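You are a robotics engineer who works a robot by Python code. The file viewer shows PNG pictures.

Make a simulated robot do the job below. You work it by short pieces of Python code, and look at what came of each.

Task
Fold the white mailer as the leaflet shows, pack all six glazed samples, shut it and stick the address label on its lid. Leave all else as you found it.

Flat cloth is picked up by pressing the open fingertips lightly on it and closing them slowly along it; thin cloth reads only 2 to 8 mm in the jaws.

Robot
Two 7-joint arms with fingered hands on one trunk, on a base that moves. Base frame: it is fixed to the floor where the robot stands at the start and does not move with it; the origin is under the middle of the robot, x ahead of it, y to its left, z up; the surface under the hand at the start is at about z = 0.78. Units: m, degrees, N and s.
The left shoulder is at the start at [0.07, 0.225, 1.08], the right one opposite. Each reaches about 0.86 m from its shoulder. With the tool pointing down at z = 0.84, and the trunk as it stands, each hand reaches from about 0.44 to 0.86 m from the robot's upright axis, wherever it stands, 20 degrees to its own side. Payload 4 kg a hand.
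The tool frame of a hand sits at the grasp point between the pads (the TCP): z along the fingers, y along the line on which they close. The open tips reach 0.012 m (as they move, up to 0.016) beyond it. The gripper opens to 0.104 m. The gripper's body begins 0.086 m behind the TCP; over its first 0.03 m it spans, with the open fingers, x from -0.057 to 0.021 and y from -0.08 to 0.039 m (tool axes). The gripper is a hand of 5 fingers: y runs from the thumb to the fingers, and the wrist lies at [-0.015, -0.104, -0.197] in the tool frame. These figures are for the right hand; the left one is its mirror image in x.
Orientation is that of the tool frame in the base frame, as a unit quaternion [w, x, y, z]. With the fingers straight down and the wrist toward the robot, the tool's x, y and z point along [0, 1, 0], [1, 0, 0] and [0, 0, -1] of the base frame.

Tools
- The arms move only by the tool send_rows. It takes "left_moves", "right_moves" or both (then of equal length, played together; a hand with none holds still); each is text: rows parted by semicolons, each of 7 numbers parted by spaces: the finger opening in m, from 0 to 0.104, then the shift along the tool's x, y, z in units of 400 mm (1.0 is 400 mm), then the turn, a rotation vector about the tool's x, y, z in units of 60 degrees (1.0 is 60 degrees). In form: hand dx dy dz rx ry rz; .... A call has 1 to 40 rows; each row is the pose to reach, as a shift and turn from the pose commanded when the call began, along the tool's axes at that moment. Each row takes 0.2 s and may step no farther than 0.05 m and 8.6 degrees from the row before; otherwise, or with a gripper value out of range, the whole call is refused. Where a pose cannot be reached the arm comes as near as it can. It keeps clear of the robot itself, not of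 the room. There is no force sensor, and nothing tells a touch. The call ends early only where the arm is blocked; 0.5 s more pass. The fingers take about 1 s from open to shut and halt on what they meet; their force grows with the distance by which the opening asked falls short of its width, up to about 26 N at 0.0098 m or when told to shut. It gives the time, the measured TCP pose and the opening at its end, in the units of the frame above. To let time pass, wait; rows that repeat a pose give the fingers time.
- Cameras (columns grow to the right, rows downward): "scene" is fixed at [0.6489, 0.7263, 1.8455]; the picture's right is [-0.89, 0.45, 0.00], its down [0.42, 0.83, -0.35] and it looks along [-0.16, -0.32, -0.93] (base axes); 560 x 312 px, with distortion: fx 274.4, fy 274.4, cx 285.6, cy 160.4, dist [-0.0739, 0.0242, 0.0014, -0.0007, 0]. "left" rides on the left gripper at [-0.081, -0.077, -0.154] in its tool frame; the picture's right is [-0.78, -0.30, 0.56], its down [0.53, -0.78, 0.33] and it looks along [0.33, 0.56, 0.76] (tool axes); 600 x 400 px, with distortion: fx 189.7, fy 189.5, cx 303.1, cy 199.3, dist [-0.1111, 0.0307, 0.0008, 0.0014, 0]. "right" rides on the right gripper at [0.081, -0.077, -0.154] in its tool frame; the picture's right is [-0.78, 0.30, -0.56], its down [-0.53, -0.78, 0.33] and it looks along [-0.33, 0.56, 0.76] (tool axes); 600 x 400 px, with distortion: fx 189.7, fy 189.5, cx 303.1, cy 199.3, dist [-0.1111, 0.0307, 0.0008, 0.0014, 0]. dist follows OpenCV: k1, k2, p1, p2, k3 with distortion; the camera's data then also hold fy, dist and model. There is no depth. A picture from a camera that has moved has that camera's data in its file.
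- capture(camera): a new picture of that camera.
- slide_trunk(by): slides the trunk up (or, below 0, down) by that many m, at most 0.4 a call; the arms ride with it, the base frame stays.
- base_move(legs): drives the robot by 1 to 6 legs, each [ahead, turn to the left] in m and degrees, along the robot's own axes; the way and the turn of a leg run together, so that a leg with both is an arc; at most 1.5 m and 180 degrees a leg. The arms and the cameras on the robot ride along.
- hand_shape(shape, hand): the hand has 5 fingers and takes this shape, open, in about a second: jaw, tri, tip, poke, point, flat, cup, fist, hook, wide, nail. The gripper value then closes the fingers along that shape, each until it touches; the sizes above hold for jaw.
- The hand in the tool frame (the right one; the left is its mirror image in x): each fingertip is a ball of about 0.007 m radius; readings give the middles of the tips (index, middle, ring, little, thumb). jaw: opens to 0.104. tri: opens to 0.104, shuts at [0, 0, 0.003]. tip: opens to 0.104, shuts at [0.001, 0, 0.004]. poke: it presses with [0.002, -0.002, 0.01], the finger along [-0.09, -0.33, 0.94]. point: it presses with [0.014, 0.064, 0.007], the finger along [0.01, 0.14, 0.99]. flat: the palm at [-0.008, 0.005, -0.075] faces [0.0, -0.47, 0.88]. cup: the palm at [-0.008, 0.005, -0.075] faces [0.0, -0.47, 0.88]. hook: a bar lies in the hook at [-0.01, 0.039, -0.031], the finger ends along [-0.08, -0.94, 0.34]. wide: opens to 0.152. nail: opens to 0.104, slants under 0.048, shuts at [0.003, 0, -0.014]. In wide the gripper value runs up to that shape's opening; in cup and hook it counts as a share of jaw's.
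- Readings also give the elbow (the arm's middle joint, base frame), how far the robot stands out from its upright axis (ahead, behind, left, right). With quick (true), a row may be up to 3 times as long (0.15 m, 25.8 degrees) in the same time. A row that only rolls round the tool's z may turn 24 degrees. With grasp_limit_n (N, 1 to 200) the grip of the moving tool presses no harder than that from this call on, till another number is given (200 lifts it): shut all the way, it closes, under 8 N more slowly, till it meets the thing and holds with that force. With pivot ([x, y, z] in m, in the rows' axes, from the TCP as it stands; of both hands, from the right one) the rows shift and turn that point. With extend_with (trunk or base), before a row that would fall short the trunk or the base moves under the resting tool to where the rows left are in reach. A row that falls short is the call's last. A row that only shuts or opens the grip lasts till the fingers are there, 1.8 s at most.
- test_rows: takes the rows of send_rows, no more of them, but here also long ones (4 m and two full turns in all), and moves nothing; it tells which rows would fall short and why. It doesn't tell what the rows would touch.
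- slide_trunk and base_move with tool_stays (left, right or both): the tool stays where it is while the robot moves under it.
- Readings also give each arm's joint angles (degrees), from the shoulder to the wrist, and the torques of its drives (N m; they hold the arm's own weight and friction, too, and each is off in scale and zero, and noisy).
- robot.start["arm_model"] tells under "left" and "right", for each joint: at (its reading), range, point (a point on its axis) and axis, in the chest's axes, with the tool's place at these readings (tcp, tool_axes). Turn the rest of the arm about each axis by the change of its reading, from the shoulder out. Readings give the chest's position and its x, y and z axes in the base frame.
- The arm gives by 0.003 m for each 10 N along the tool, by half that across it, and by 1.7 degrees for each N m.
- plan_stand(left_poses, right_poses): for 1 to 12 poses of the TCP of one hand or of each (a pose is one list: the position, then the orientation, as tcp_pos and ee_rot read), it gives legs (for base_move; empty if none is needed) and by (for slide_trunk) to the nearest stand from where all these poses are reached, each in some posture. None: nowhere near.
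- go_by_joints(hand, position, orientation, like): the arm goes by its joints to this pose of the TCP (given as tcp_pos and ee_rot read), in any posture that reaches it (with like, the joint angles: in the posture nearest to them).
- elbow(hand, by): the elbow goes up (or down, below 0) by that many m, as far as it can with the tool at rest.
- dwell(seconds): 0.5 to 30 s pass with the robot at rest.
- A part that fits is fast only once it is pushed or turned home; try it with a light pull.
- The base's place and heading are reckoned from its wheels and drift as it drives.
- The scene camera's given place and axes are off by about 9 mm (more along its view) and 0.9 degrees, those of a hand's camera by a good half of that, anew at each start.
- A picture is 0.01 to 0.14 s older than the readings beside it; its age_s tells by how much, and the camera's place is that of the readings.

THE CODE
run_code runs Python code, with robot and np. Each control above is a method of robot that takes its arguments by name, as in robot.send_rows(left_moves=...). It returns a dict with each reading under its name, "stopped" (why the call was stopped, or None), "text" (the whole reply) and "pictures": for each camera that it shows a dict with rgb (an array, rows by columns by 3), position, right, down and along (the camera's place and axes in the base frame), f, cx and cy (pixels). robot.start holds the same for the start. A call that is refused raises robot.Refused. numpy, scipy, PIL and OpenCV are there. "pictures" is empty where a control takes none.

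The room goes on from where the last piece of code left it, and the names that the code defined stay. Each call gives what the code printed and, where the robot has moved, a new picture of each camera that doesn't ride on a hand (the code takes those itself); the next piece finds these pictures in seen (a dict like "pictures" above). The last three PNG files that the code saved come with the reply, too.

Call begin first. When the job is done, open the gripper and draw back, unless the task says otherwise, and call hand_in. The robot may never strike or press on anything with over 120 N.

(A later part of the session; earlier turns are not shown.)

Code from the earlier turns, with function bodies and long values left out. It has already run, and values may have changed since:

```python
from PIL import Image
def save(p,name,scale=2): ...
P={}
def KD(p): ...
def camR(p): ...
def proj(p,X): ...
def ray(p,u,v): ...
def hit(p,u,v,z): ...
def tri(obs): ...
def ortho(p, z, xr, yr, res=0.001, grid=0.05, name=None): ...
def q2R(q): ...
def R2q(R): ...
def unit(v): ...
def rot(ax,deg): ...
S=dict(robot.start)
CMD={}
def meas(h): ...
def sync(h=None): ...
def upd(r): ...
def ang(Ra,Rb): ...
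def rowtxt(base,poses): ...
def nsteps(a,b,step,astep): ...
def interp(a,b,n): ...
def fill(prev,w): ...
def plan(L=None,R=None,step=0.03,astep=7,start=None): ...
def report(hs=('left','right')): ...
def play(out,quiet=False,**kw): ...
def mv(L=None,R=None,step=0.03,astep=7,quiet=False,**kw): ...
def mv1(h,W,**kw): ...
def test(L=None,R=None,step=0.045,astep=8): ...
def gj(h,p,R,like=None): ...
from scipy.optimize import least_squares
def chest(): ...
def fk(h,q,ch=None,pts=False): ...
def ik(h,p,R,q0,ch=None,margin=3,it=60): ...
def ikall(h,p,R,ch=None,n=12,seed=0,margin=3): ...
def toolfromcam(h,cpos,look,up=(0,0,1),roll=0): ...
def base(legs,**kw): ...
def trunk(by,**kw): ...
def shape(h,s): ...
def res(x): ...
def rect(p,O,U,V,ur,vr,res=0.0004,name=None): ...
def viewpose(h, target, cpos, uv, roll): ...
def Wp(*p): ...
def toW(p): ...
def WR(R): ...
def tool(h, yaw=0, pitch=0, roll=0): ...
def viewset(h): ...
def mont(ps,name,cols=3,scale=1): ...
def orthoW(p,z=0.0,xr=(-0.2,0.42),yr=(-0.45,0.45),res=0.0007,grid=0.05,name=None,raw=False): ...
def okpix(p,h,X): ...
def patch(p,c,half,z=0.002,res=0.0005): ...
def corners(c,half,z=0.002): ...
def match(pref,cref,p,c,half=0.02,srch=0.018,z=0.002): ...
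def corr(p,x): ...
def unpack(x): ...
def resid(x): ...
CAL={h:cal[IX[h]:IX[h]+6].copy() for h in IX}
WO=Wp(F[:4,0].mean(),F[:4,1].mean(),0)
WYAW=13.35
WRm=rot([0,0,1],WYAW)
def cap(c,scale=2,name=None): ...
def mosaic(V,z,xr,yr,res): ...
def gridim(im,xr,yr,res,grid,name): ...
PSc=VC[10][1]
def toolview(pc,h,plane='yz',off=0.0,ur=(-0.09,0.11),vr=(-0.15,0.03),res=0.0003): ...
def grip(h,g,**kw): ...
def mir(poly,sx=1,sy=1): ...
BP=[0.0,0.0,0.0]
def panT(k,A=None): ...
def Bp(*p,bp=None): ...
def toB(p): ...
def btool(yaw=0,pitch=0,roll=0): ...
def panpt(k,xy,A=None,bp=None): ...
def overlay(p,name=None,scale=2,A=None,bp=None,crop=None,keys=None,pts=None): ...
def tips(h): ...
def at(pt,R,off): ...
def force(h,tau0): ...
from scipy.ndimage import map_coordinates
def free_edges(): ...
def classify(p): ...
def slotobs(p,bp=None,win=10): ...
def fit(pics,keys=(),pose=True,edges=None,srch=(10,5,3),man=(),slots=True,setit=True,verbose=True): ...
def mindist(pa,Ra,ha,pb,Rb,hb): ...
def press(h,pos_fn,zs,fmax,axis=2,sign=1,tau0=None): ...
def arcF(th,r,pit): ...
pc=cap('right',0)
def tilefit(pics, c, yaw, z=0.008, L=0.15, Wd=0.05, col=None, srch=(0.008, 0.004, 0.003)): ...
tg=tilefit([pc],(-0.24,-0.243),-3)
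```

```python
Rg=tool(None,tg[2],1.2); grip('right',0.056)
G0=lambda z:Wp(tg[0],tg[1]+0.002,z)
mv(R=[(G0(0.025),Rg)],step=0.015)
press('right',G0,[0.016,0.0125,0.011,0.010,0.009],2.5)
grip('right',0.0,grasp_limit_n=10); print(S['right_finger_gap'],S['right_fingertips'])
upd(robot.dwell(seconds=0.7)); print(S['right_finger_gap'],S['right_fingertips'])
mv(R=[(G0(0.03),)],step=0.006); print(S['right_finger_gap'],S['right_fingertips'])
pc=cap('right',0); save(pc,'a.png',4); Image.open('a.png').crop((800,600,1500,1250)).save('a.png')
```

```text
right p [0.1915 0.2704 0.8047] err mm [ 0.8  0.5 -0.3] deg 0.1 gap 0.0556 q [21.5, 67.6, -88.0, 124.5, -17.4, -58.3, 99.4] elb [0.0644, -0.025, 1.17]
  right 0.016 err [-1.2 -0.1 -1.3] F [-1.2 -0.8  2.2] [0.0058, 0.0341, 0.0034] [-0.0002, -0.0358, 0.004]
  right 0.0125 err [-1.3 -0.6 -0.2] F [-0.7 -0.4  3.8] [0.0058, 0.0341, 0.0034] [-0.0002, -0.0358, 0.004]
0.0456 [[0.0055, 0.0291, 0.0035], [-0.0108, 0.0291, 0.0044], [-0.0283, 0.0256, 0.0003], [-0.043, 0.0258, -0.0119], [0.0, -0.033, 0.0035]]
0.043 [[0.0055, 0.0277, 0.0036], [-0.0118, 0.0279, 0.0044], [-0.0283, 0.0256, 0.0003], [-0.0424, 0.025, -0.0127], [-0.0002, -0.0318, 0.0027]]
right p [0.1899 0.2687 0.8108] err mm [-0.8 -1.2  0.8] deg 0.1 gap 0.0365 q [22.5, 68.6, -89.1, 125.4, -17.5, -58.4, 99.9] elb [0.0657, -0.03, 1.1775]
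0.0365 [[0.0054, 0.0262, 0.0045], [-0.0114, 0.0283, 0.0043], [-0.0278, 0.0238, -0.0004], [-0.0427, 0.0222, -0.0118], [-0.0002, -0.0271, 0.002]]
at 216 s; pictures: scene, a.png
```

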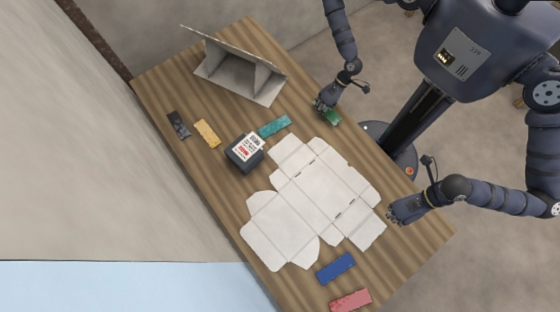

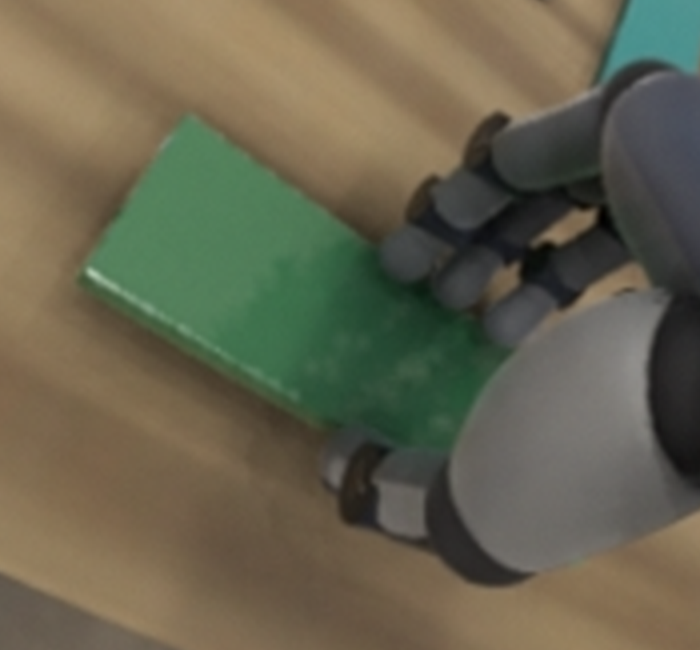

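```python
mv(R=[(G0(0.014),)],step=0.005,quiet=True); grip('right',0.07)
mv(R=[(G0(0.06),)],quiet=True)
shape('right','nail'); grip('right',0.055); print(S['right_fingertips'])
pc=cap('right',0); tg=tilefit([pc],tg[:2],tg[2])
Rg=tool(None,tg[2],1.5); G0=lambda z:Wp(tg[0],tg[1]-0.001,z)
mv(R=[(G0(0.02),Rg)],step=0.015)
z,tau=press('right',G0,[0.008,0.004,0.002,0.0005,-0.001,-0.0025,-0.004,-0.0055],4.5)
print(tips('right')[[0,4]])
pc=cap('right',0); save(pc,'a.png',4); Image.open('a.png').crop((800,600,1500,1250)).save('a.png')
```

```text
right nail 0.0987 [[-0.0001, 0.058, 0.0018], [-0.0091, -0.0033, -0.0433], [-0.0263, -0.0074, -0.0533], [-0.0377, -0.0086, -0.056], [0.0001, -0.0587, 0.0021]]
[[-0.0003, 0.035, -0.0087], [-0.0091, -0.004, -0.0483], [-0.0255, -0.007, -0.0558], [-0.0363, -0.0074, -0.0619], [0.0, -0.0352, -0.0103]]
tile [-0.2399 -0.2437 -3.6675] n 45 ends 8 med mm 0.53
right p [0.1946 0.2664 0.8004] err mm [ 2.1 -0.9  0.4] deg 0.3 gap 0.0547 q [22.6, 66.9, -89.7, 123.1, -18.2, -58.9, 101.5] elb [0.0675, -0.0226, 1.1689]
  right 0.008 err [ 0.1 -0.2  0.1] F [-1.5 -0.5  3. ] [-0.0003, 0.035, -0.0087] [0.0, -0.0352, -0.0103]
  right 0.004 err [ 0.3  0.3 -0.7] F [-0.9 -0.3  1.9] [-0.0003, 0.035, -0.0087] [0.0, -0.0352, -0.0103]
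  right 0.002 err [-0.9 -1.   0.3] F [-1.5 -0.3  2.8] [-0.0003, 0.035, -0.0087] [0.0, -0.0352, -0.0103]
  right 0.0005 err [-0.9 -0.5 -0.3] F [-0.4 -0.1  1.5] [-0.0003, 0.035, -0.0087] [0.0, -0.0352, -0.0103]
  right -0.001 err [-0.3 -0.3  0.4] F [-0.8  0.1  4.5] [-0.0003, 0.035, -0.0087] [0.0, -0.0352, -0.0103]
[[-221.5617 -242.5408    8.94  ]
 [-291.4799 -236.0501    8.8498]]
at 226 s; pictures: scene, a.png
```

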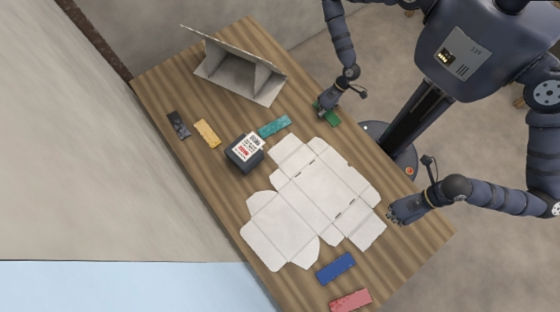

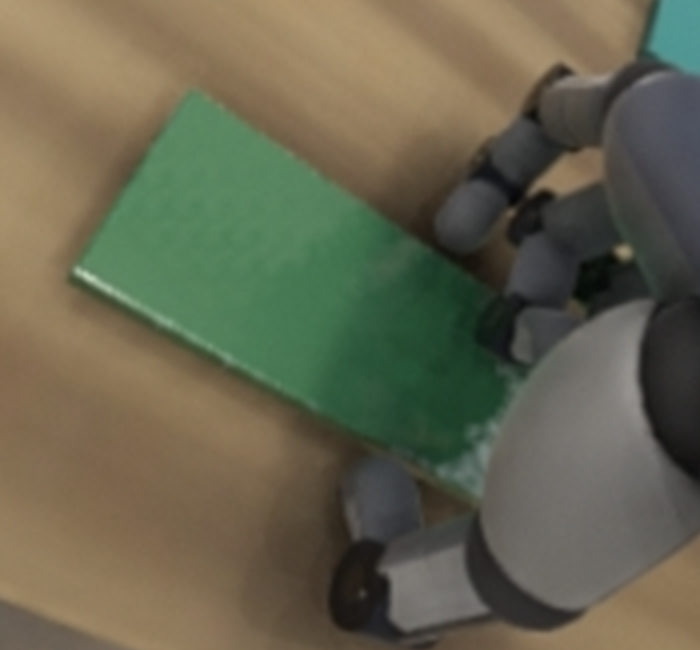

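```python
mv(R=[(G0(-0.0038),None,0.0),(None,None,0.0)],grasp_limit_n=6,quiet=True); print(S['right_finger_gap'],S['right_fingertips'],tips('right')[[0,4]],force('right',tau))
upd(robot.dwell(seconds=0.7)); print(S['right_finger_gap'],S['right_fingertips'])
mv(R=[(G0(0.02),)],step=0.006); print(S['right_finger_gap'],S['right_fingertips'])
upd(robot.dwell(seconds=2)); print(S['right_finger_gap'],S['right_fingertips'])
pc=cap('right',0); save(pc,'a.png',4); Image.open('a.png').crop((800,600,1500,1250)).save('a.png')
```

```text
0.0494 [[0.0013, 0.0298, -0.0126], [-0.0091, -0.0049, -0.0489], [-0.0245, -0.0071, -0.0569], [-0.0355, -0.0079, -0.0643], [-0.0003, -0.0307, -0.015]] [[-225.5573 -238.4874    7.5486]
 [-286.0037 -234.7395    8.4175]] [ 0.3071 -0.026   2.0351]
0.0465 [[0.0013, 0.0298, -0.0126], [-0.0082, -0.0034, -0.0551], [-0.0233, -0.0075, -0.0631], [-0.0365, -0.0065, -0.0682], [0.0006, -0.0302, -0.0138]]
right p [0.192  0.2682 0.7989] err mm [-0.5  0.9 -1.1] deg 0.3 gap 0.046 q [21.3, 66.5, -88.5, 122.9, -18.4, -59.3, 101.6] elb [0.0618, -0.0247, 1.1663]
0.046 [[0.0013, 0.0298, -0.0126], [-0.0083, -0.0013, -0.0587], [-0.0254, -0.0038, -0.0661], [-0.0367, -0.0061, -0.0704], [0.0024, -0.0288, -0.0139]]
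0.0458 [[0.0013, 0.0298, -0.0126], [-0.0083, -0.0013, -0.0587], [-0.0254, -0.0038, -0.0661], [-0.0367, -0.0061, -0.0704], [0.0012, -0.0299, -0.0138]]
at 231 s; pictures: scene, a.png
```

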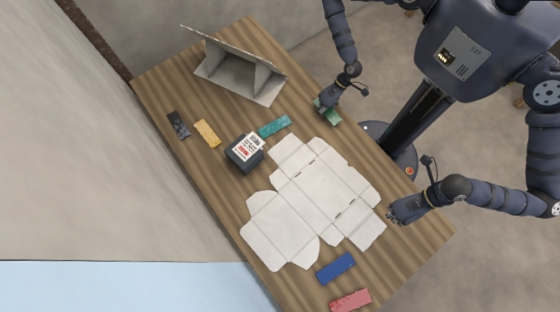

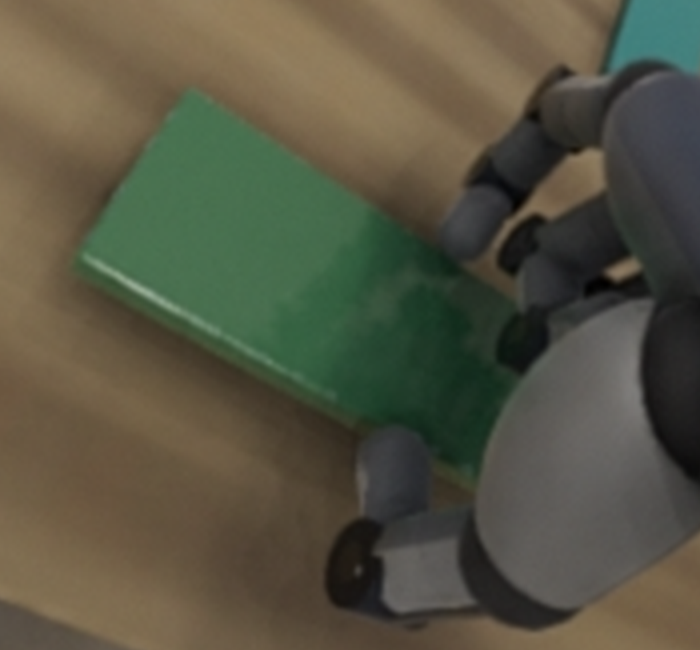

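```python
G1=lambda z:Wp(-0.255,-0.372,z)
mv(R=[(G1(0.02),)],step=0.015)
mv(R=[(G1(0.004),),(G1(-0.001),)],step=0.005); print(S['right_finger_gap'])
grip('right',0.058)
mv(R=[(G1(0.03),),(G1(0.08),)],step=0.015)
pc=cap('right',2); tg=tilefit([pc],(-0.255,-0.372),tg[2])
mv(R=[(Wp(-0.15,-0.2,0.16),tool(None,20))])
```

```text
right p [0.2071 0.1403 0.7996] err mm [-0.2  0.3 -0.4] deg 0.3 gap 0.0431 q [16.6, 83.1, -85.6, 115.5, -29.4, -37.7, 116.0] elb [0.0345, -0.0571, 1.2506]
right p [0.2069 0.141  0.7798] err mm [-0.4  1.   0.8] deg 0.3 gap 0.0435 q [15.5, 79.9, -85.6, 111.7, -31.6, -37.6, 117.8] elb [0.0412, -0.0541, 1.2317]
0.0435
right p [0.2076 0.1397 0.8603] err mm [ 0.3 -0.3  0.3] deg 0.3 gap 0.0581 q [17.6, 92.2, -82.7, 125.6, -22.5, -37.4, 111.0] elb [0.0246, -0.0657, 1.2976]
tile [-0.255  -0.3689 -4.6764] n 45 ends 8 med mm 0.63
right p [0.2685 0.3312 0.9393] err mm [-1.2 -0.4 -0.7] deg 0.1 gap 0.0581 q [40.8, 70.5, -75.1, 132.7, 26.0, -52.9, 55.7] elb [0.0975, -0.0226, 1.2128]
at 240 s; pictures: scene, right.png
```

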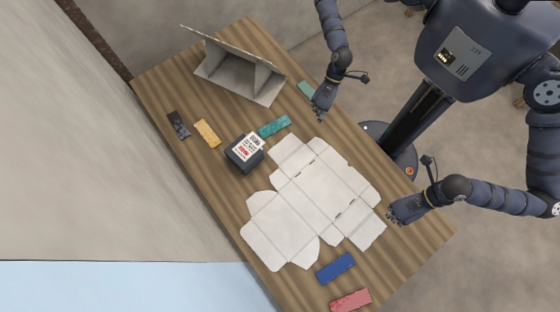

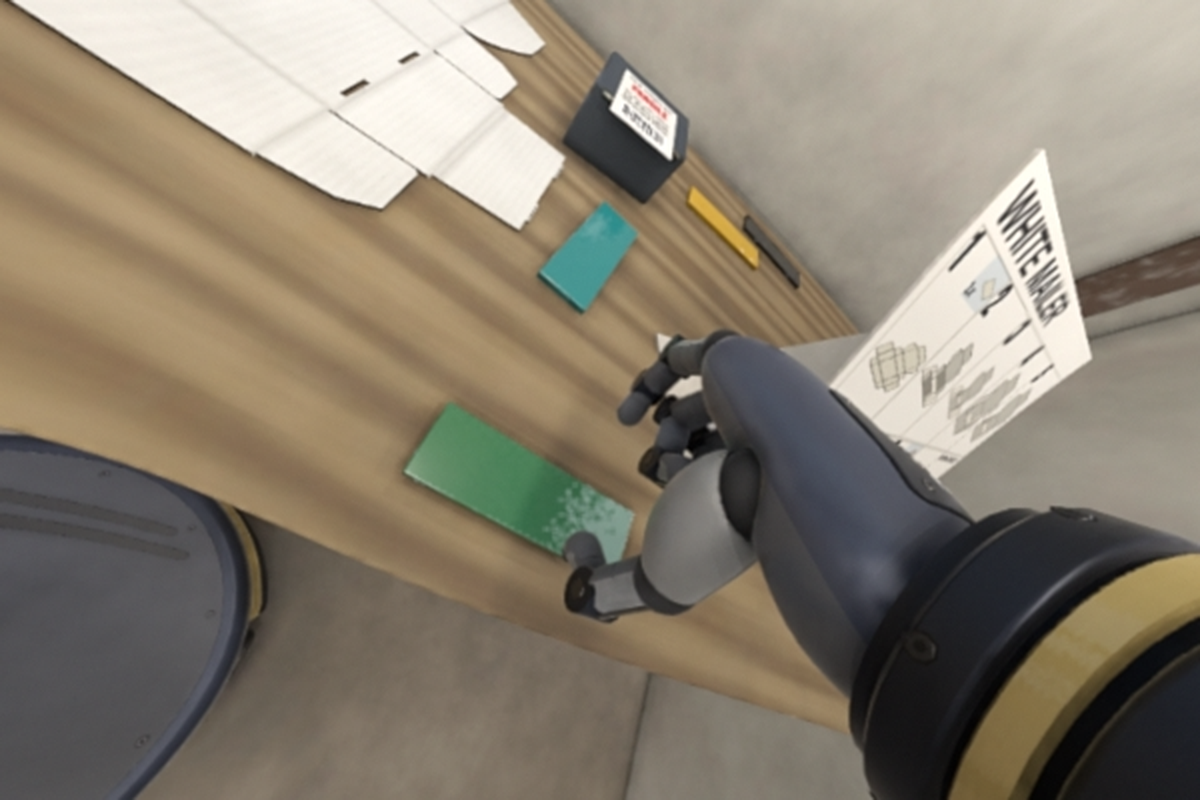

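```python
shape('right','poke'); CMD['right'][2]=0.0; CMD['left'][2]=0.0
RLp=btool(-40); RRp=btool(40)
mv(L=[(Bp(0.03,0.085,0.06),RLp),(Bp(0.03,0.085,0.02),)],R=[(Bp(0.03,-0.085,0.06),RRp),(Bp(0.03,-0.085,0.02),)],step=0.025)
tl,tr=np.array(S['left_joint torques']),np.array(S['right_joint torques'])
mv(L=[(Bp(0.03,0.085,0.009),)],R=[(Bp(0.03,-0.085,0.009),)],step=0.004)
print(force('left',tl),force('right',tr))
def dragto(bp,pl,pr,yl,yr,z=0.009,n=14):
    b0=np.array(BP); L=[];Rr=[]
    for i in range(1,n+1):
        b=b0+(np.array(bp)-b0)*i/n
        L.append((Bp(pl[0],pl[1],z,bp=b),tool(None,yl+b[2]))); Rr.append((Bp(pr[0],pr[1],z,bp=b),tool(None,yr+b[2])))
    ok=mv(L=L,R=Rr,step=0.02); BP[:]=bp; return ok
dragto([-0.06,0.005,0.5],(0.03,0.085),(0.03,-0.085),-40,40,n=6)
fit([cap('left',0),cap('right',0)],srch=(25,10,4)); overlay(P['right'],'a.png')
```

```text
right poke 0.0 [[0.0019, 0.0016, 0.0033], [-0.0089, -0.0039, -0.0445], [-0.0251, -0.0071, -0.0529], [-0.0381, -0.0088, -0.057], [0.011, 0.0019, -0.0382]]
left p [0.3866 0.6545 0.7998] err mm [ 2.   0.2 -0.2] deg 0.1 gap 0.0001 q [34.0, 20.3, -52.3, 72.4, 38.3, -45.8, 0.7] elb [0.0155, 0.835, 1.0512]
right p [0.4291 0.4909 0.7997] err mm [ 0.4  0.8 -0.3] deg 0.2 gap 0.0 q [53.7, 28.4, -86.7, 69.5, 60.3, -29.2, 5.3] elb [0.214, 0.1682, 1.1323]
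left p [0.387  0.6535 0.7934] err mm [ 2.4 -0.8  4.4] deg 0.5 gap 0.0001 q [33.7, 19.9, -52.4, 71.3, 37.9, -44.4, 0.3] elb [0.0172, 0.8284, 1.0518]
right p [0.4281 0.4942 0.7941] err mm [-0.6  4.1  5.1] deg 0.6 gap 0.0 q [54.3, 27.7, -88.8, 67.8, 61.5, -27.2, 5.3] elb [0.2175, 0.1726, 1.1298]
[ 1.0478  3.3589 10.007 ] [ 0.081  -0.4754  5.3119]
left p [0.3213 0.6416 0.7924] err mm [2.6 0.1 3.4] deg 0.5 gap 0.0001 q [24.9, 25.8, -52.0, 87.1, 30.6, -47.5, 7.2] elb [-0.0347, 0.8509, 1.035]
right p [0.3624 0.4789 0.7924] err mm [3.  2.4 3.4] deg 0.7 gap 0.0 q [46.0, 35.1, -83.5, 85.7, 39.3, -33.2, 23.6] elb [0.1837, 0.1295, 1.1106]
fit pose [-61.7   3.7   1.4] {} edges 30 slots 0 med px 1.10
at 247 s; pictures: scene, a.png
```

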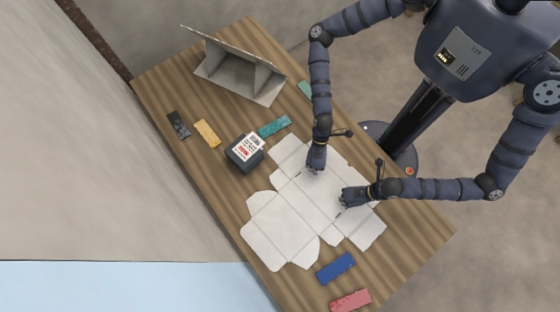

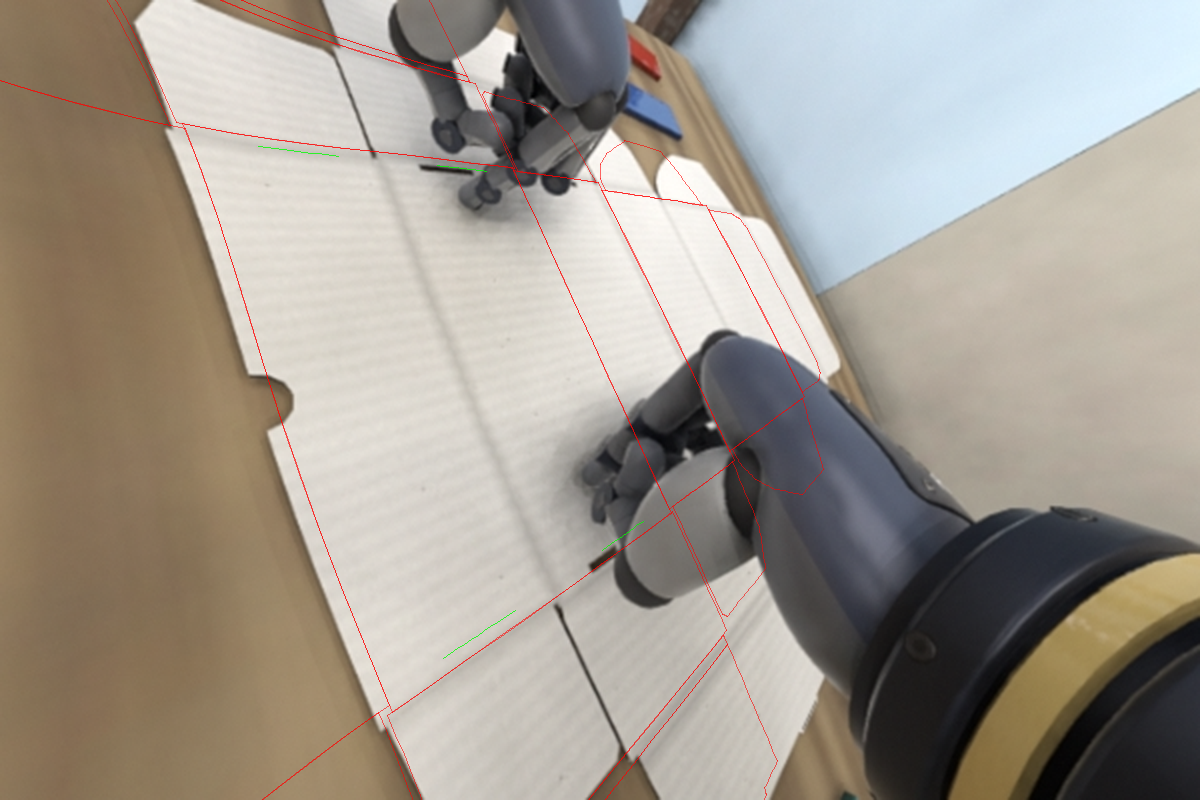

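```python
BP[:]=[0.0088,0.0016,1.7]; fit([P['left'],P['right']])
PK={'left':np.array([-0.002,0.001,0.003]),'right':np.array([0.002,0.001,0.003])}
def pk(h,xyz,yaw,pitch=28,roll=0,bp=None):
    b=BP if bp is None else bp
    R=tool(None,yaw+b[2],pitch,roll); return (at(Bp(xyz,bp=b),R,PK[h]),R)
mv(L=[(CMD['left'][0]+[0,0,0.025],),pk('left',(0.03,0.085,0.03),-30),pk('left',(0.03,0.085,0.016),-30)],R=[(CMD['right'][0]+[0,0,0.025],),pk('right',(0.03,-0.085,0.03),30),pk('right',(0.03,-0.085,0.016),30)],step=0.02)
tl,tr=np.array(S['left_joint torques']),np.array(S['right_joint torques'])
mv(L=[pk('left',(0.03,0.085,0.006),-30)],R=[pk('right',(0.03,-0.085,0.006),30)],step=0.004)
print(force('left',tl),force('right',tr),tips('left')[0],tips('right')[0])
def dragto(bp,pl,pr,yl,yr,z=0.006,n=14):
    b0=np.array(BP); L=[];Rr=[]
    for i in range(1,n+1):
        b=b0+(np.array(bp)-b0)*i/n
        L.append(pk('left',(pl[0],pl[1],z),yl,bp=b)); Rr.append(pk('right',(pr[0],pr[1],z),yr,bp=b))
    ok=mv(L=L,R=Rr,step=0.02); BP[:]=bp; return ok
dragto([-0.04,0.005,0.5],(0.03,0.085),(0.03,-0.085),-30,30,n=6)
print(force('left',tl),force('right',tr))
cap('left',0),cap('right',0); overlay(P['right'],'a.png')
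```

```text
fit pose [8.7 0.2 1.7] {} edges 191 slots 0 med px 0.37
left p [0.3831 0.6553 0.7987] err mm [-0.1 -0.1  0.5] deg 0.3 gap 0.0001 q [13.0, 19.0, -37.6, 79.0, 10.1, -14.5, 14.4] elb [-0.0787, 0.8057, 1.0004]
right p [0.4289 0.486  0.7988] err mm [0.2 0.3 0.6] deg 0.1 gap 0.0 q [24.3, 29.8, -55.2, 75.7, 7.0, -7.0, 33.8] elb [0.1069, 0.1368, 1.0428]
left p [0.3833 0.6553 0.7909] err mm [ 0.1 -0.1  2.7] deg 0.2 gap 0.0001 q [13.3, 18.4, -37.8, 76.8, 10.0, -12.7, 14.2] elb [-0.0757, 0.8054, 1.0003]
right p [0.4294 0.4867 0.7918] err mm [0.7 1.  3.6] deg 0.2 gap 0.0 q [24.3, 28.7, -55.1, 73.2, 6.7, -5.3, 33.4] elb [0.1115, 0.1409, 1.0382]
[-3.5476  2.6957  5.2853] [0.3694 0.1873 1.7722] [30.1986 84.4582  8.6371] [ 29.1945 -84.8697   8.9495]
left p [0.3387 0.648  0.7912] err mm [ 2.2 -0.7  3. ] deg 0.5 gap 0.0001 q [5.6, 20.4, -35.4, 85.0, 7.5, -13.3, 13.7] elb [-0.1204, 0.8074, 0.9937]
right p [0.3794 0.4804 0.79  ] err mm [0.8 2.3 1.8] deg 0.4 gap 0.0 q [12.2, 29.1, -46.0, 83.7, 0.9, -9.1, 31.1] elb [0.0535, 0.1247, 1.0181]
[ 4.6984 -0.6242  3.491 ] [4.2034 0.5571 2.4755]
at 252 s; pictures: scene, a.png
```

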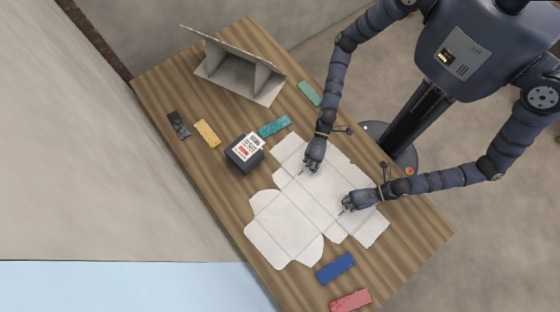

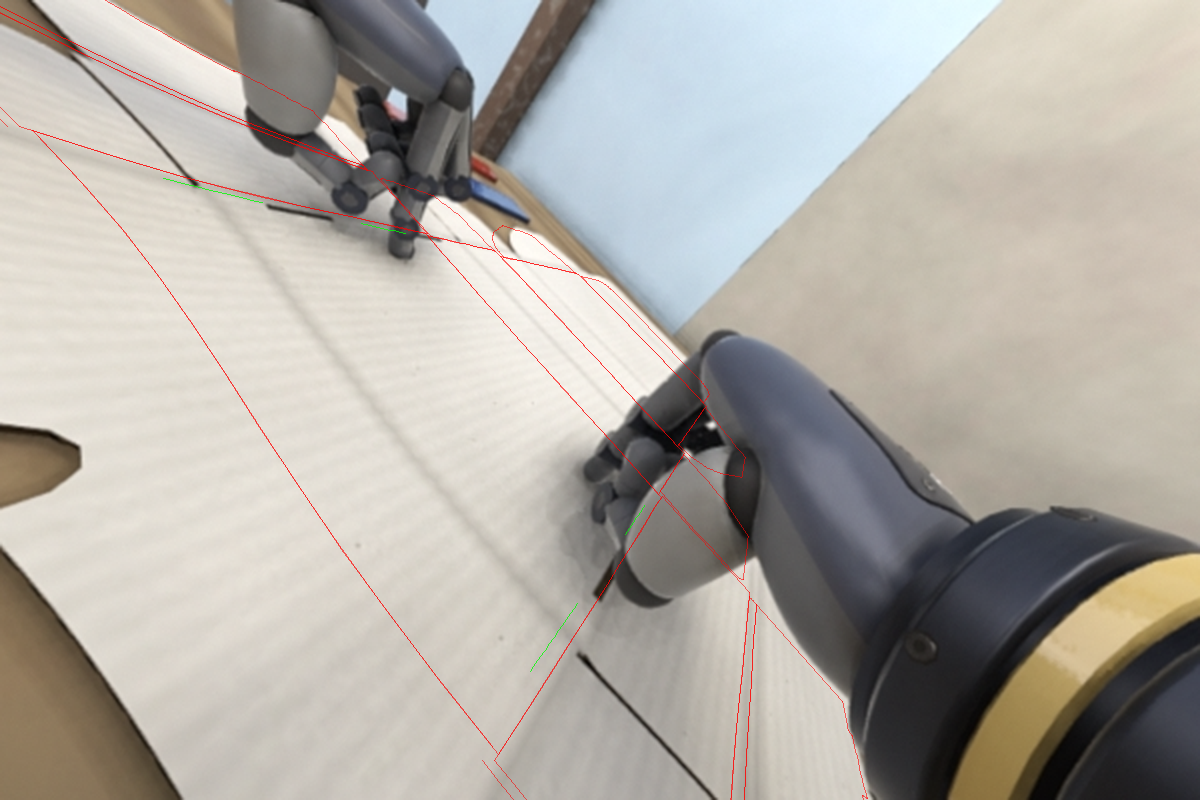

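```python
mv(L=[(CMD['left'][0]+[0,0,0.03],),(Wp(0.04,0.235,0.09),tool(None,0,-5))],R=[(CMD['right'][0]+[0,0,0.03],),(Wp(0.04,-0.235,0.09),tool(None,0,-5))],step=0.03)
shape('left','nail'); shape('right','nail'); mv(L=[(None,None,0.04)],R=[(None,None,0.04)],quiet=True,grasp_limit_n=200)
BP[:]=[-0.01,0.003,1.0]; fit([cap('left',0),cap('right',0)],srch=(25,12,5,3)); overlay(P['right'],'a.png'); overlay(P['left'],'b.png')
print(S['left_fingertips'],S['right_fingertips'])
```

```text
left p [0.3526 0.8003 0.8682] err mm [-1.5  1.6 -1.8] deg 0.3 gap 0.0001 q [22.6, 22.9, -24.3, 89.8, 16.8, -72.4, 24.8] elb [-0.0369, 0.8414, 1.0265]
right p [0.4622 0.3424 0.8695] err mm [-0.5  1.  -0.5] deg 0.4 gap 0.0 q [35.7, 38.7, -48.3, 86.7, 32.3, -61.9, 36.8] elb [0.1553, 0.0991, 1.099]
left nail 0.0951 [[-0.0001, 0.0533, 0.0037], [0.0087, -0.004, -0.0474], [0.0246, -0.0071, -0.0554], [0.0361, -0.0081, -0.0623], [-0.001, -0.0554, 0.0032]]
right nail 0.092 [[-0.0001, 0.055, 0.0026], [-0.0086, -0.0042, -0.0471], [-0.0246, -0.0073, -0.055], [-0.0365, -0.0076, -0.0625], [0.0, -0.057, 0.0021]]
fit pose [-6.1  2.6  2.4] {} edges 170 slots 4 med px 0.38
[[-0.0008, 0.0251, -0.0142], [0.0087, -0.004, -0.0474], [0.0246, -0.0071, -0.0554], [0.0361, -0.0081, -0.0623], [-0.0014, -0.0273, -0.0148]] [[0.0014, 0.0272, -0.014], [-0.0086, -0.0042, -0.0471], [-0.0246, -0.0073, -0.055], [-0.036, -0.0074, -0.0625], [0.0012, -0.0269, -0.0154]]
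at 258 s; pictures: scene, a.png, b.png
```

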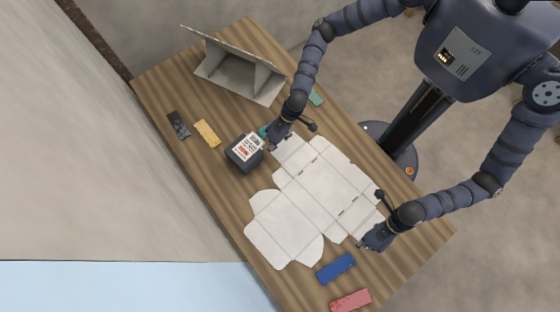

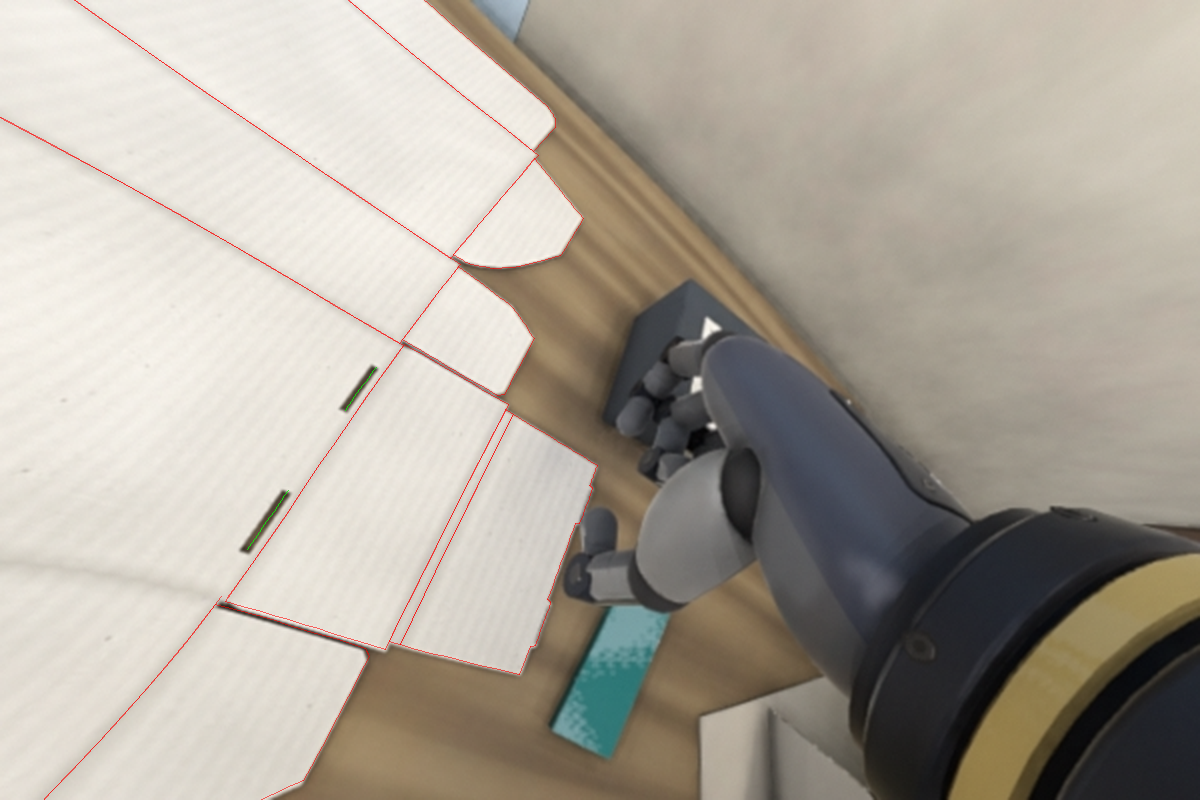

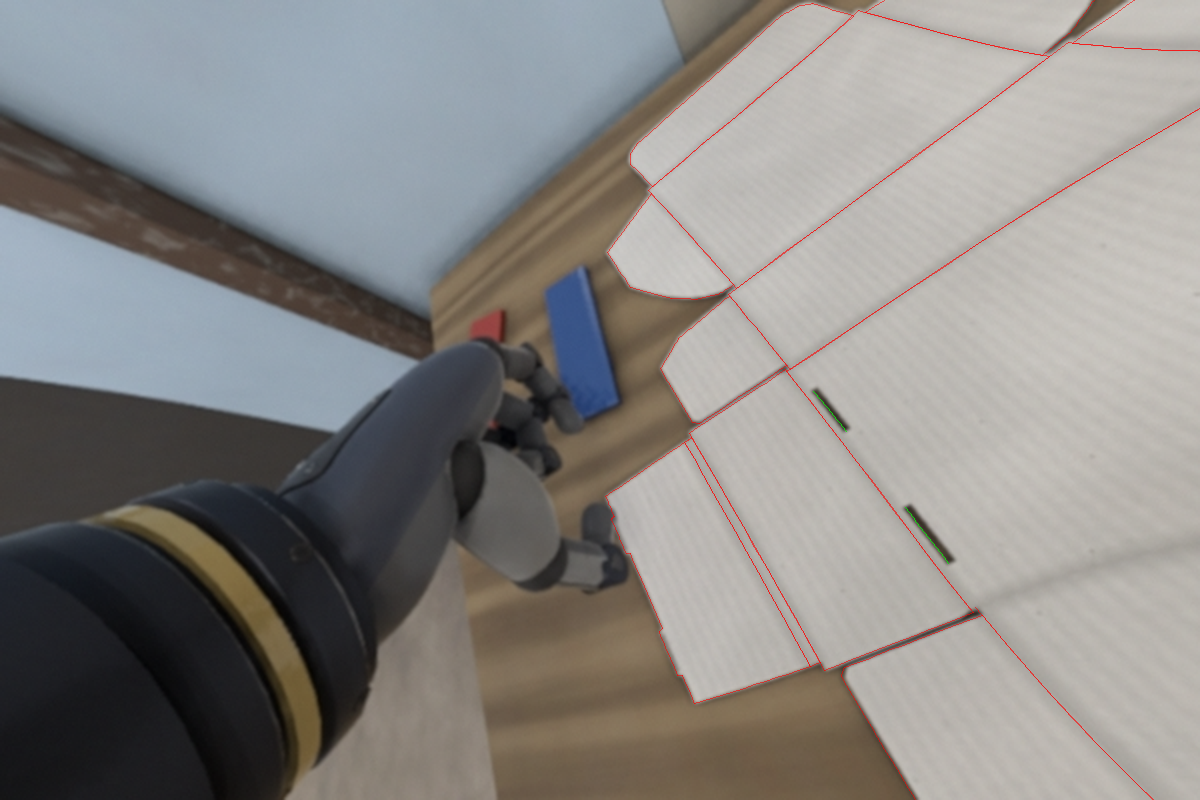

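```python
NI={'left':np.array([-0.001,0.0215,-0.0055]),'right':np.array([0.001,0.0225,-0.0055])}
def ni(h,xyz,bp=None,yaw=0,pitch=-5):
    b=BP if bp is None else bp
    R=tool(None,yaw+b[2],pitch); return (at(Bp(xyz,bp=b),R,NI[h]),R)
mv(L=[ni('left',(0.156,0.155,0.04)),ni('left',(0.156,0.155,0.007))],R=[ni('right',(0.156,-0.155,0.04)),ni('right',(0.156,-0.155,0.007))],step=0.025)
press('left',lambda z:ni('left',(0.156,0.155,z))[0],[0.002,0.0,-0.001],9)
press('right',lambda z:ni('right',(0.156,-0.155,z))[0],[0.002,0.0,-0.001],9)
def pullto(bp,n=10):
    b0=np.array(BP); L=[];Rr=[]
    for i in range(1,n+1):
        b=b0+(np.array(bp)-b0)*i/n
        L.append(ni('left',(0.147,0.155,-0.001),b)); Rr.append(ni('right',(0.147,-0.155,-0.001),b))
    ok=mv(L=L,R=Rr,step=0.02); BP[:]=bp; return ok
pullto([-0.05,0.005,1.0],8)
fit([cap('left',0),cap('right',0)],srch=(20,10,5,3)); overlay(P['right'],'a.png')
```

```text
left p [0.4494 0.7481 0.7835] err mm [-0.4 -0.3  0.1] deg 0.1 gap 0.0402 q [37.0, 5.9, -29.4, 49.5, 7.5, -52.1, 27.4] elb [0.0591, 0.7618, 1.054]
right p [0.5334 0.4498 0.7832] err mm [ 0.1  2.  -0.3] deg 0.3 gap 0.0402 q [47.0, 11.1, -52.2, 40.4, 29.2, -43.5, 26.1] elb [0.2027, 0.2599, 1.0907]
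  left 0.002 err [0.1 0.7 0.5] F [ 0.5  0.7 -0.9] [-0.0014, 0.0263, -0.0137] [-0.0011, -0.0277, -0.0141]
  left 0.0 err [-1.2  1.1  0.2] F [ 0.3  0.4 -0.2] [-0.0014, 0.0263, -0.0137] [-0.0011, -0.0277, -0.0141]
  left -0.001 err [0.6 0.9 0.3] F [ 0.3  0.6 -0.9] [-0.0014, 0.0263, -0.0137] [-0.0011, -0.0277, -0.0141]
  right 0.002 err [-0.1  0.  -1.5] F [0.1 0.1 0.1] [0.0014, 0.0272, -0.014] [0.0001, -0.0282, -0.0148]
  right 0.0 err [-0.4  0.7 -1.2] F [ 0.5 -0.5  0.6] [0.0014, 0.0272, -0.014] [0.0001, -0.0282, -0.0148]
  right -0.001 err [-0.1  0.9 -0.6] F [ 0.4 -0.1  1.5] [0.0018, 0.0266, -0.0146] [0.0001, -0.0282, -0.0148]
left p [0.401  0.7365 0.776 ] err mm [-1.2  0.2  0.6] deg 0.5 gap 0.0405 q [28.1, 10.2, -31.3, 64.8, 6.3, -57.1, 30.7] elb [0.0106, 0.7766, 1.0258]
right p [0.4777 0.4328 0.7768] err mm [-0.9 -1.   1.3] deg 0.3 gap 0.0402 q [38.2, 19.9, -53.6, 61.5, 22.9, -50.4, 37.4] elb [0.1683, 0.2045, 1.0654]
fit pose [-49.3   3.3   0.9] {} edges 103 slots 2 med px 0.30
at 267 s; pictures: scene, a.png
```

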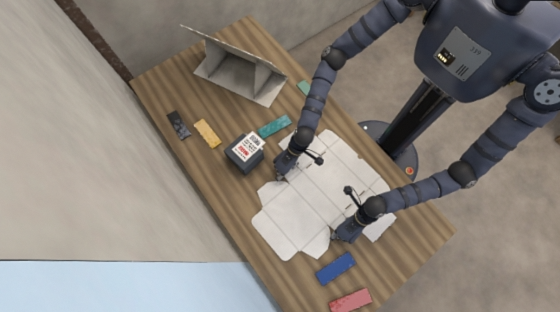

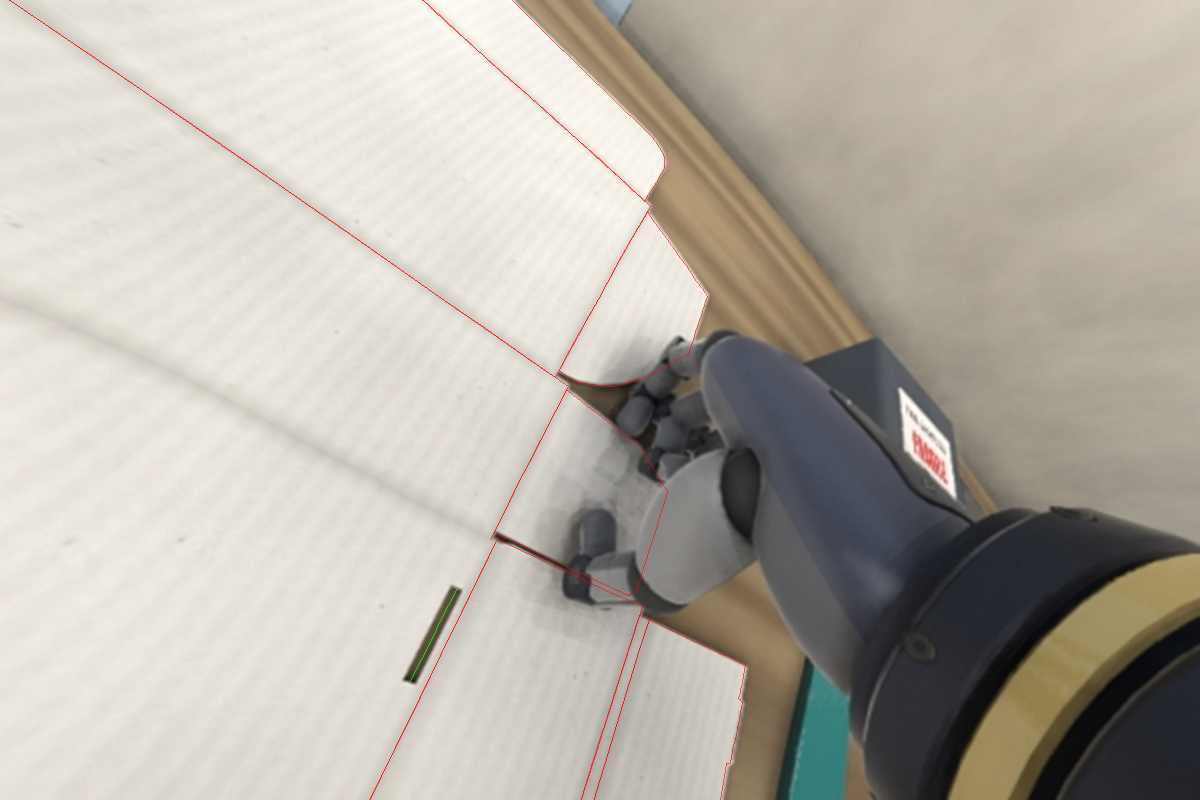

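```python
pullto([-0.195,0.025,-2.7],16)
fit([cap('left',0),cap('right',0)],srch=(20,10,5,3)); overlay(P['right'],'a.png')
```

```text
left p [0.2692 0.7176 0.7761] err mm [1.1 1.  0.7] deg 0.3 gap 0.0403 q [6.5, 20.2, -30.8, 95.7, 3.7, -63.4, 33.5] elb [-0.1119, 0.804, 0.9993]
right p [0.3257 0.4104 0.7751] err mm [ 0.9  0.7 -0.4] deg 0.5 gap 0.0405 q [17.5, 31.6, -52.9, 97.1, 6.1, -63.7, 57.3] elb [0.0828, 0.1181, 1.0328]
fit pose [-193.5   23.6   -3.4] {} edges 105 slots 2 med px 0.41
at 271 s; pictures: scene, a.png
```

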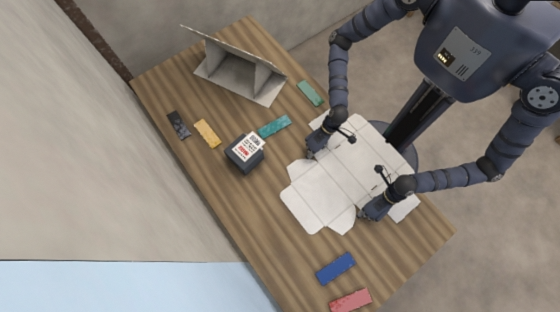

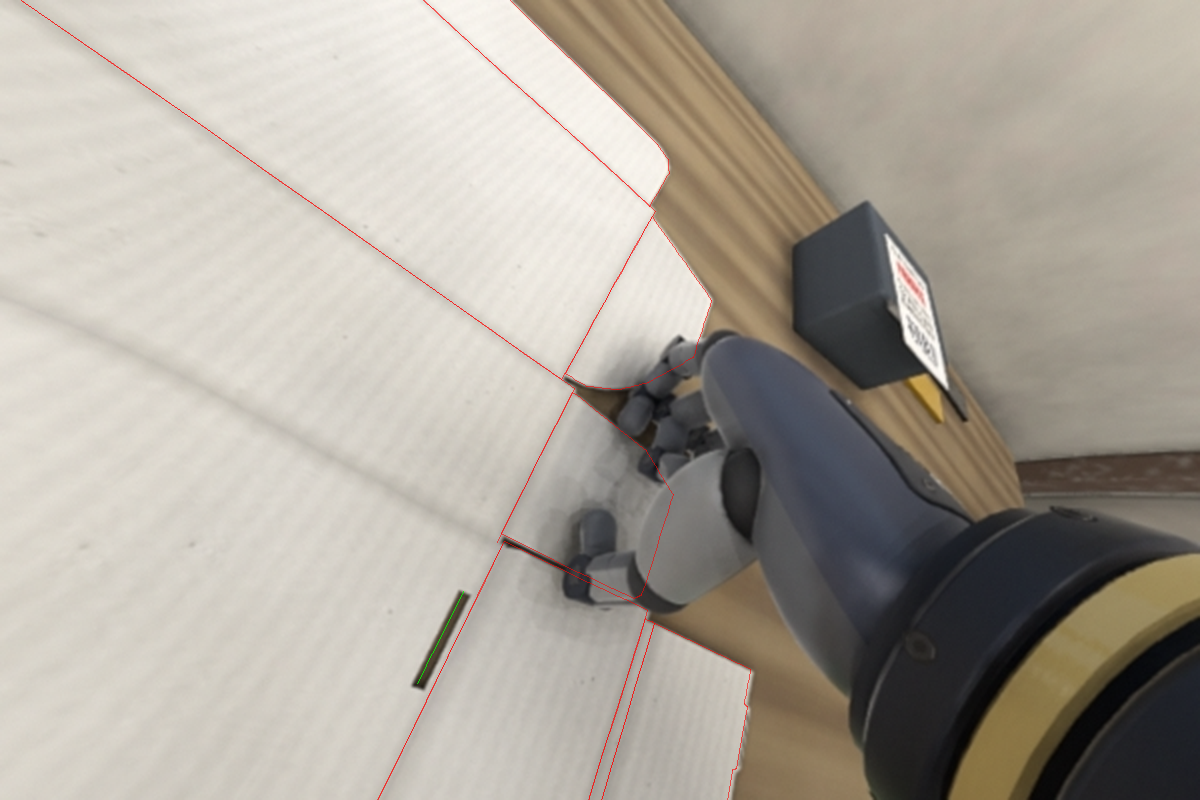

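```python
mv(L=[ni('left',(0.153,0.155,0.003)),ni('left',(0.153,0.155,0.05)),(Bp(0.08,0.2,0.17),btool(-30))],R=[ni('right',(0.153,-0.155,0.003)),ni('right',(0.153,-0.155,0.05)),(Bp(0.08,-0.2,0.17),btool(30))],step=0.03)
fit([cap('left',0),cap('right',0)]); bp_old=list(BP)
SCW={'pos':toW(PSc['position']),'R':WRm.T@camR(PSc)}
def scn(p):
    q=dict(p); q['position']=Wp(SCW['pos']); q['right'],q['down'],q['along']=(WRm@SCW['R']).T; return q
_cap=cap
def cap(c,scale=2,name=None):
    r=upd(robot.capture(camera=c)); p=r['pictures'][c]; p=scn(p) if c=='scene' else corr(p,CAL[c]); P[c]=p
    if scale: save(p,name or c+'.png',scale)
    return p
def reframe(bp_true):
    global WO,WYAW,WRm
    c=Bp(0,0,0); WYAW=WYAW+BP[2]-bp_true[2]; WRm=rot([0,0,1],WYAW); WO=c-WRm@np.array([bp_true[0],bp_true[1],0]); BP[:]=bp_true; print('frame',WO,WYAW)
base([[-0.17,0]])
gj('left',Bp(0.0,0.2,0.15),btool(-30),like=[30,35,-45,110,30,-70,30]); gj('right',Bp(0.0,-0.2,0.15),btool(30),like=[30,35,-45,110,30,-70,30])
fit([cap('left',0),cap('right',0)],srch=(20,10,5,3)); reframe(bp_old)
overlay(P['right'],'a.png'); overlay(cap('scene',0),'b.png',4,crop=(230,70,470,280))
```

```text
left p [0.2209 0.7509 0.95  ] err mm [ 1.   0.9 -0. ] deg 0.3 gap 0.0403 q [7.6, 46.2, -22.4, 124.9, 41.9, -68.9, 9.3] elb [-0.1424, 0.9349, 1.0721]
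right p [0.2885 0.3552 0.9506] err mm [-0.7 -0.8  0.6] deg 0.3 gap 0.0403 q [22.4, 61.2, -47.1, 129.3, 36.8, -59.0, 33.2] elb [0.0846, -0.0053, 1.151]
fit pose [-194.1   22.5   -3.3] {} edges 271 slots 5 med px 0.36
stopped None base [-0.3313, 0.4266, 12.2] chest [-0.3358, 0.4244, 1.3049]
left p [0.0512 0.7155 0.9494] err mm [0. 0. 0.] deg 0.0 gap 0.0403 q [7.5, 46.2, -22.4, 125.0, 41.8, -68.9, 9.3] elb [-0.3142, 0.8968, 1.075]
right p [0.1191 0.3199 0.9511] err mm [0. 0. 0.] deg 0.0 gap 0.0403 q [22.6, 61.1, -47.1, 129.2, 37.2, -59.3, 33.1] elb [-0.0803, -0.0401, 1.1524]
left p [0.1411 0.7353 0.9296] err mm [ 0.7  0.5 -0.4] deg 0.2 gap 0.0403 q [30.2, 47.1, -42.8, 105.3, 48.6, -59.2, 9.4] elb [-0.2346, 0.9152, 1.1084]
right p [0.2096 0.3399 0.9309] err mm [-0.9 -1.1  0.9] deg 0.2 gap 0.0403 q [27.1, 46.9, -41.7, 109.9, 42.2, -61.3, 16.9] elb [-0.0503, 0.0193, 1.1009]
fit pose [-194.2   24.4   -3.2] {} edges 263 slots 2 med px 0.41
frame [0.3689 0.5628 0.78  ] 13.386667435540907
at 278 s; pictures: scene, a.png, b.png
```

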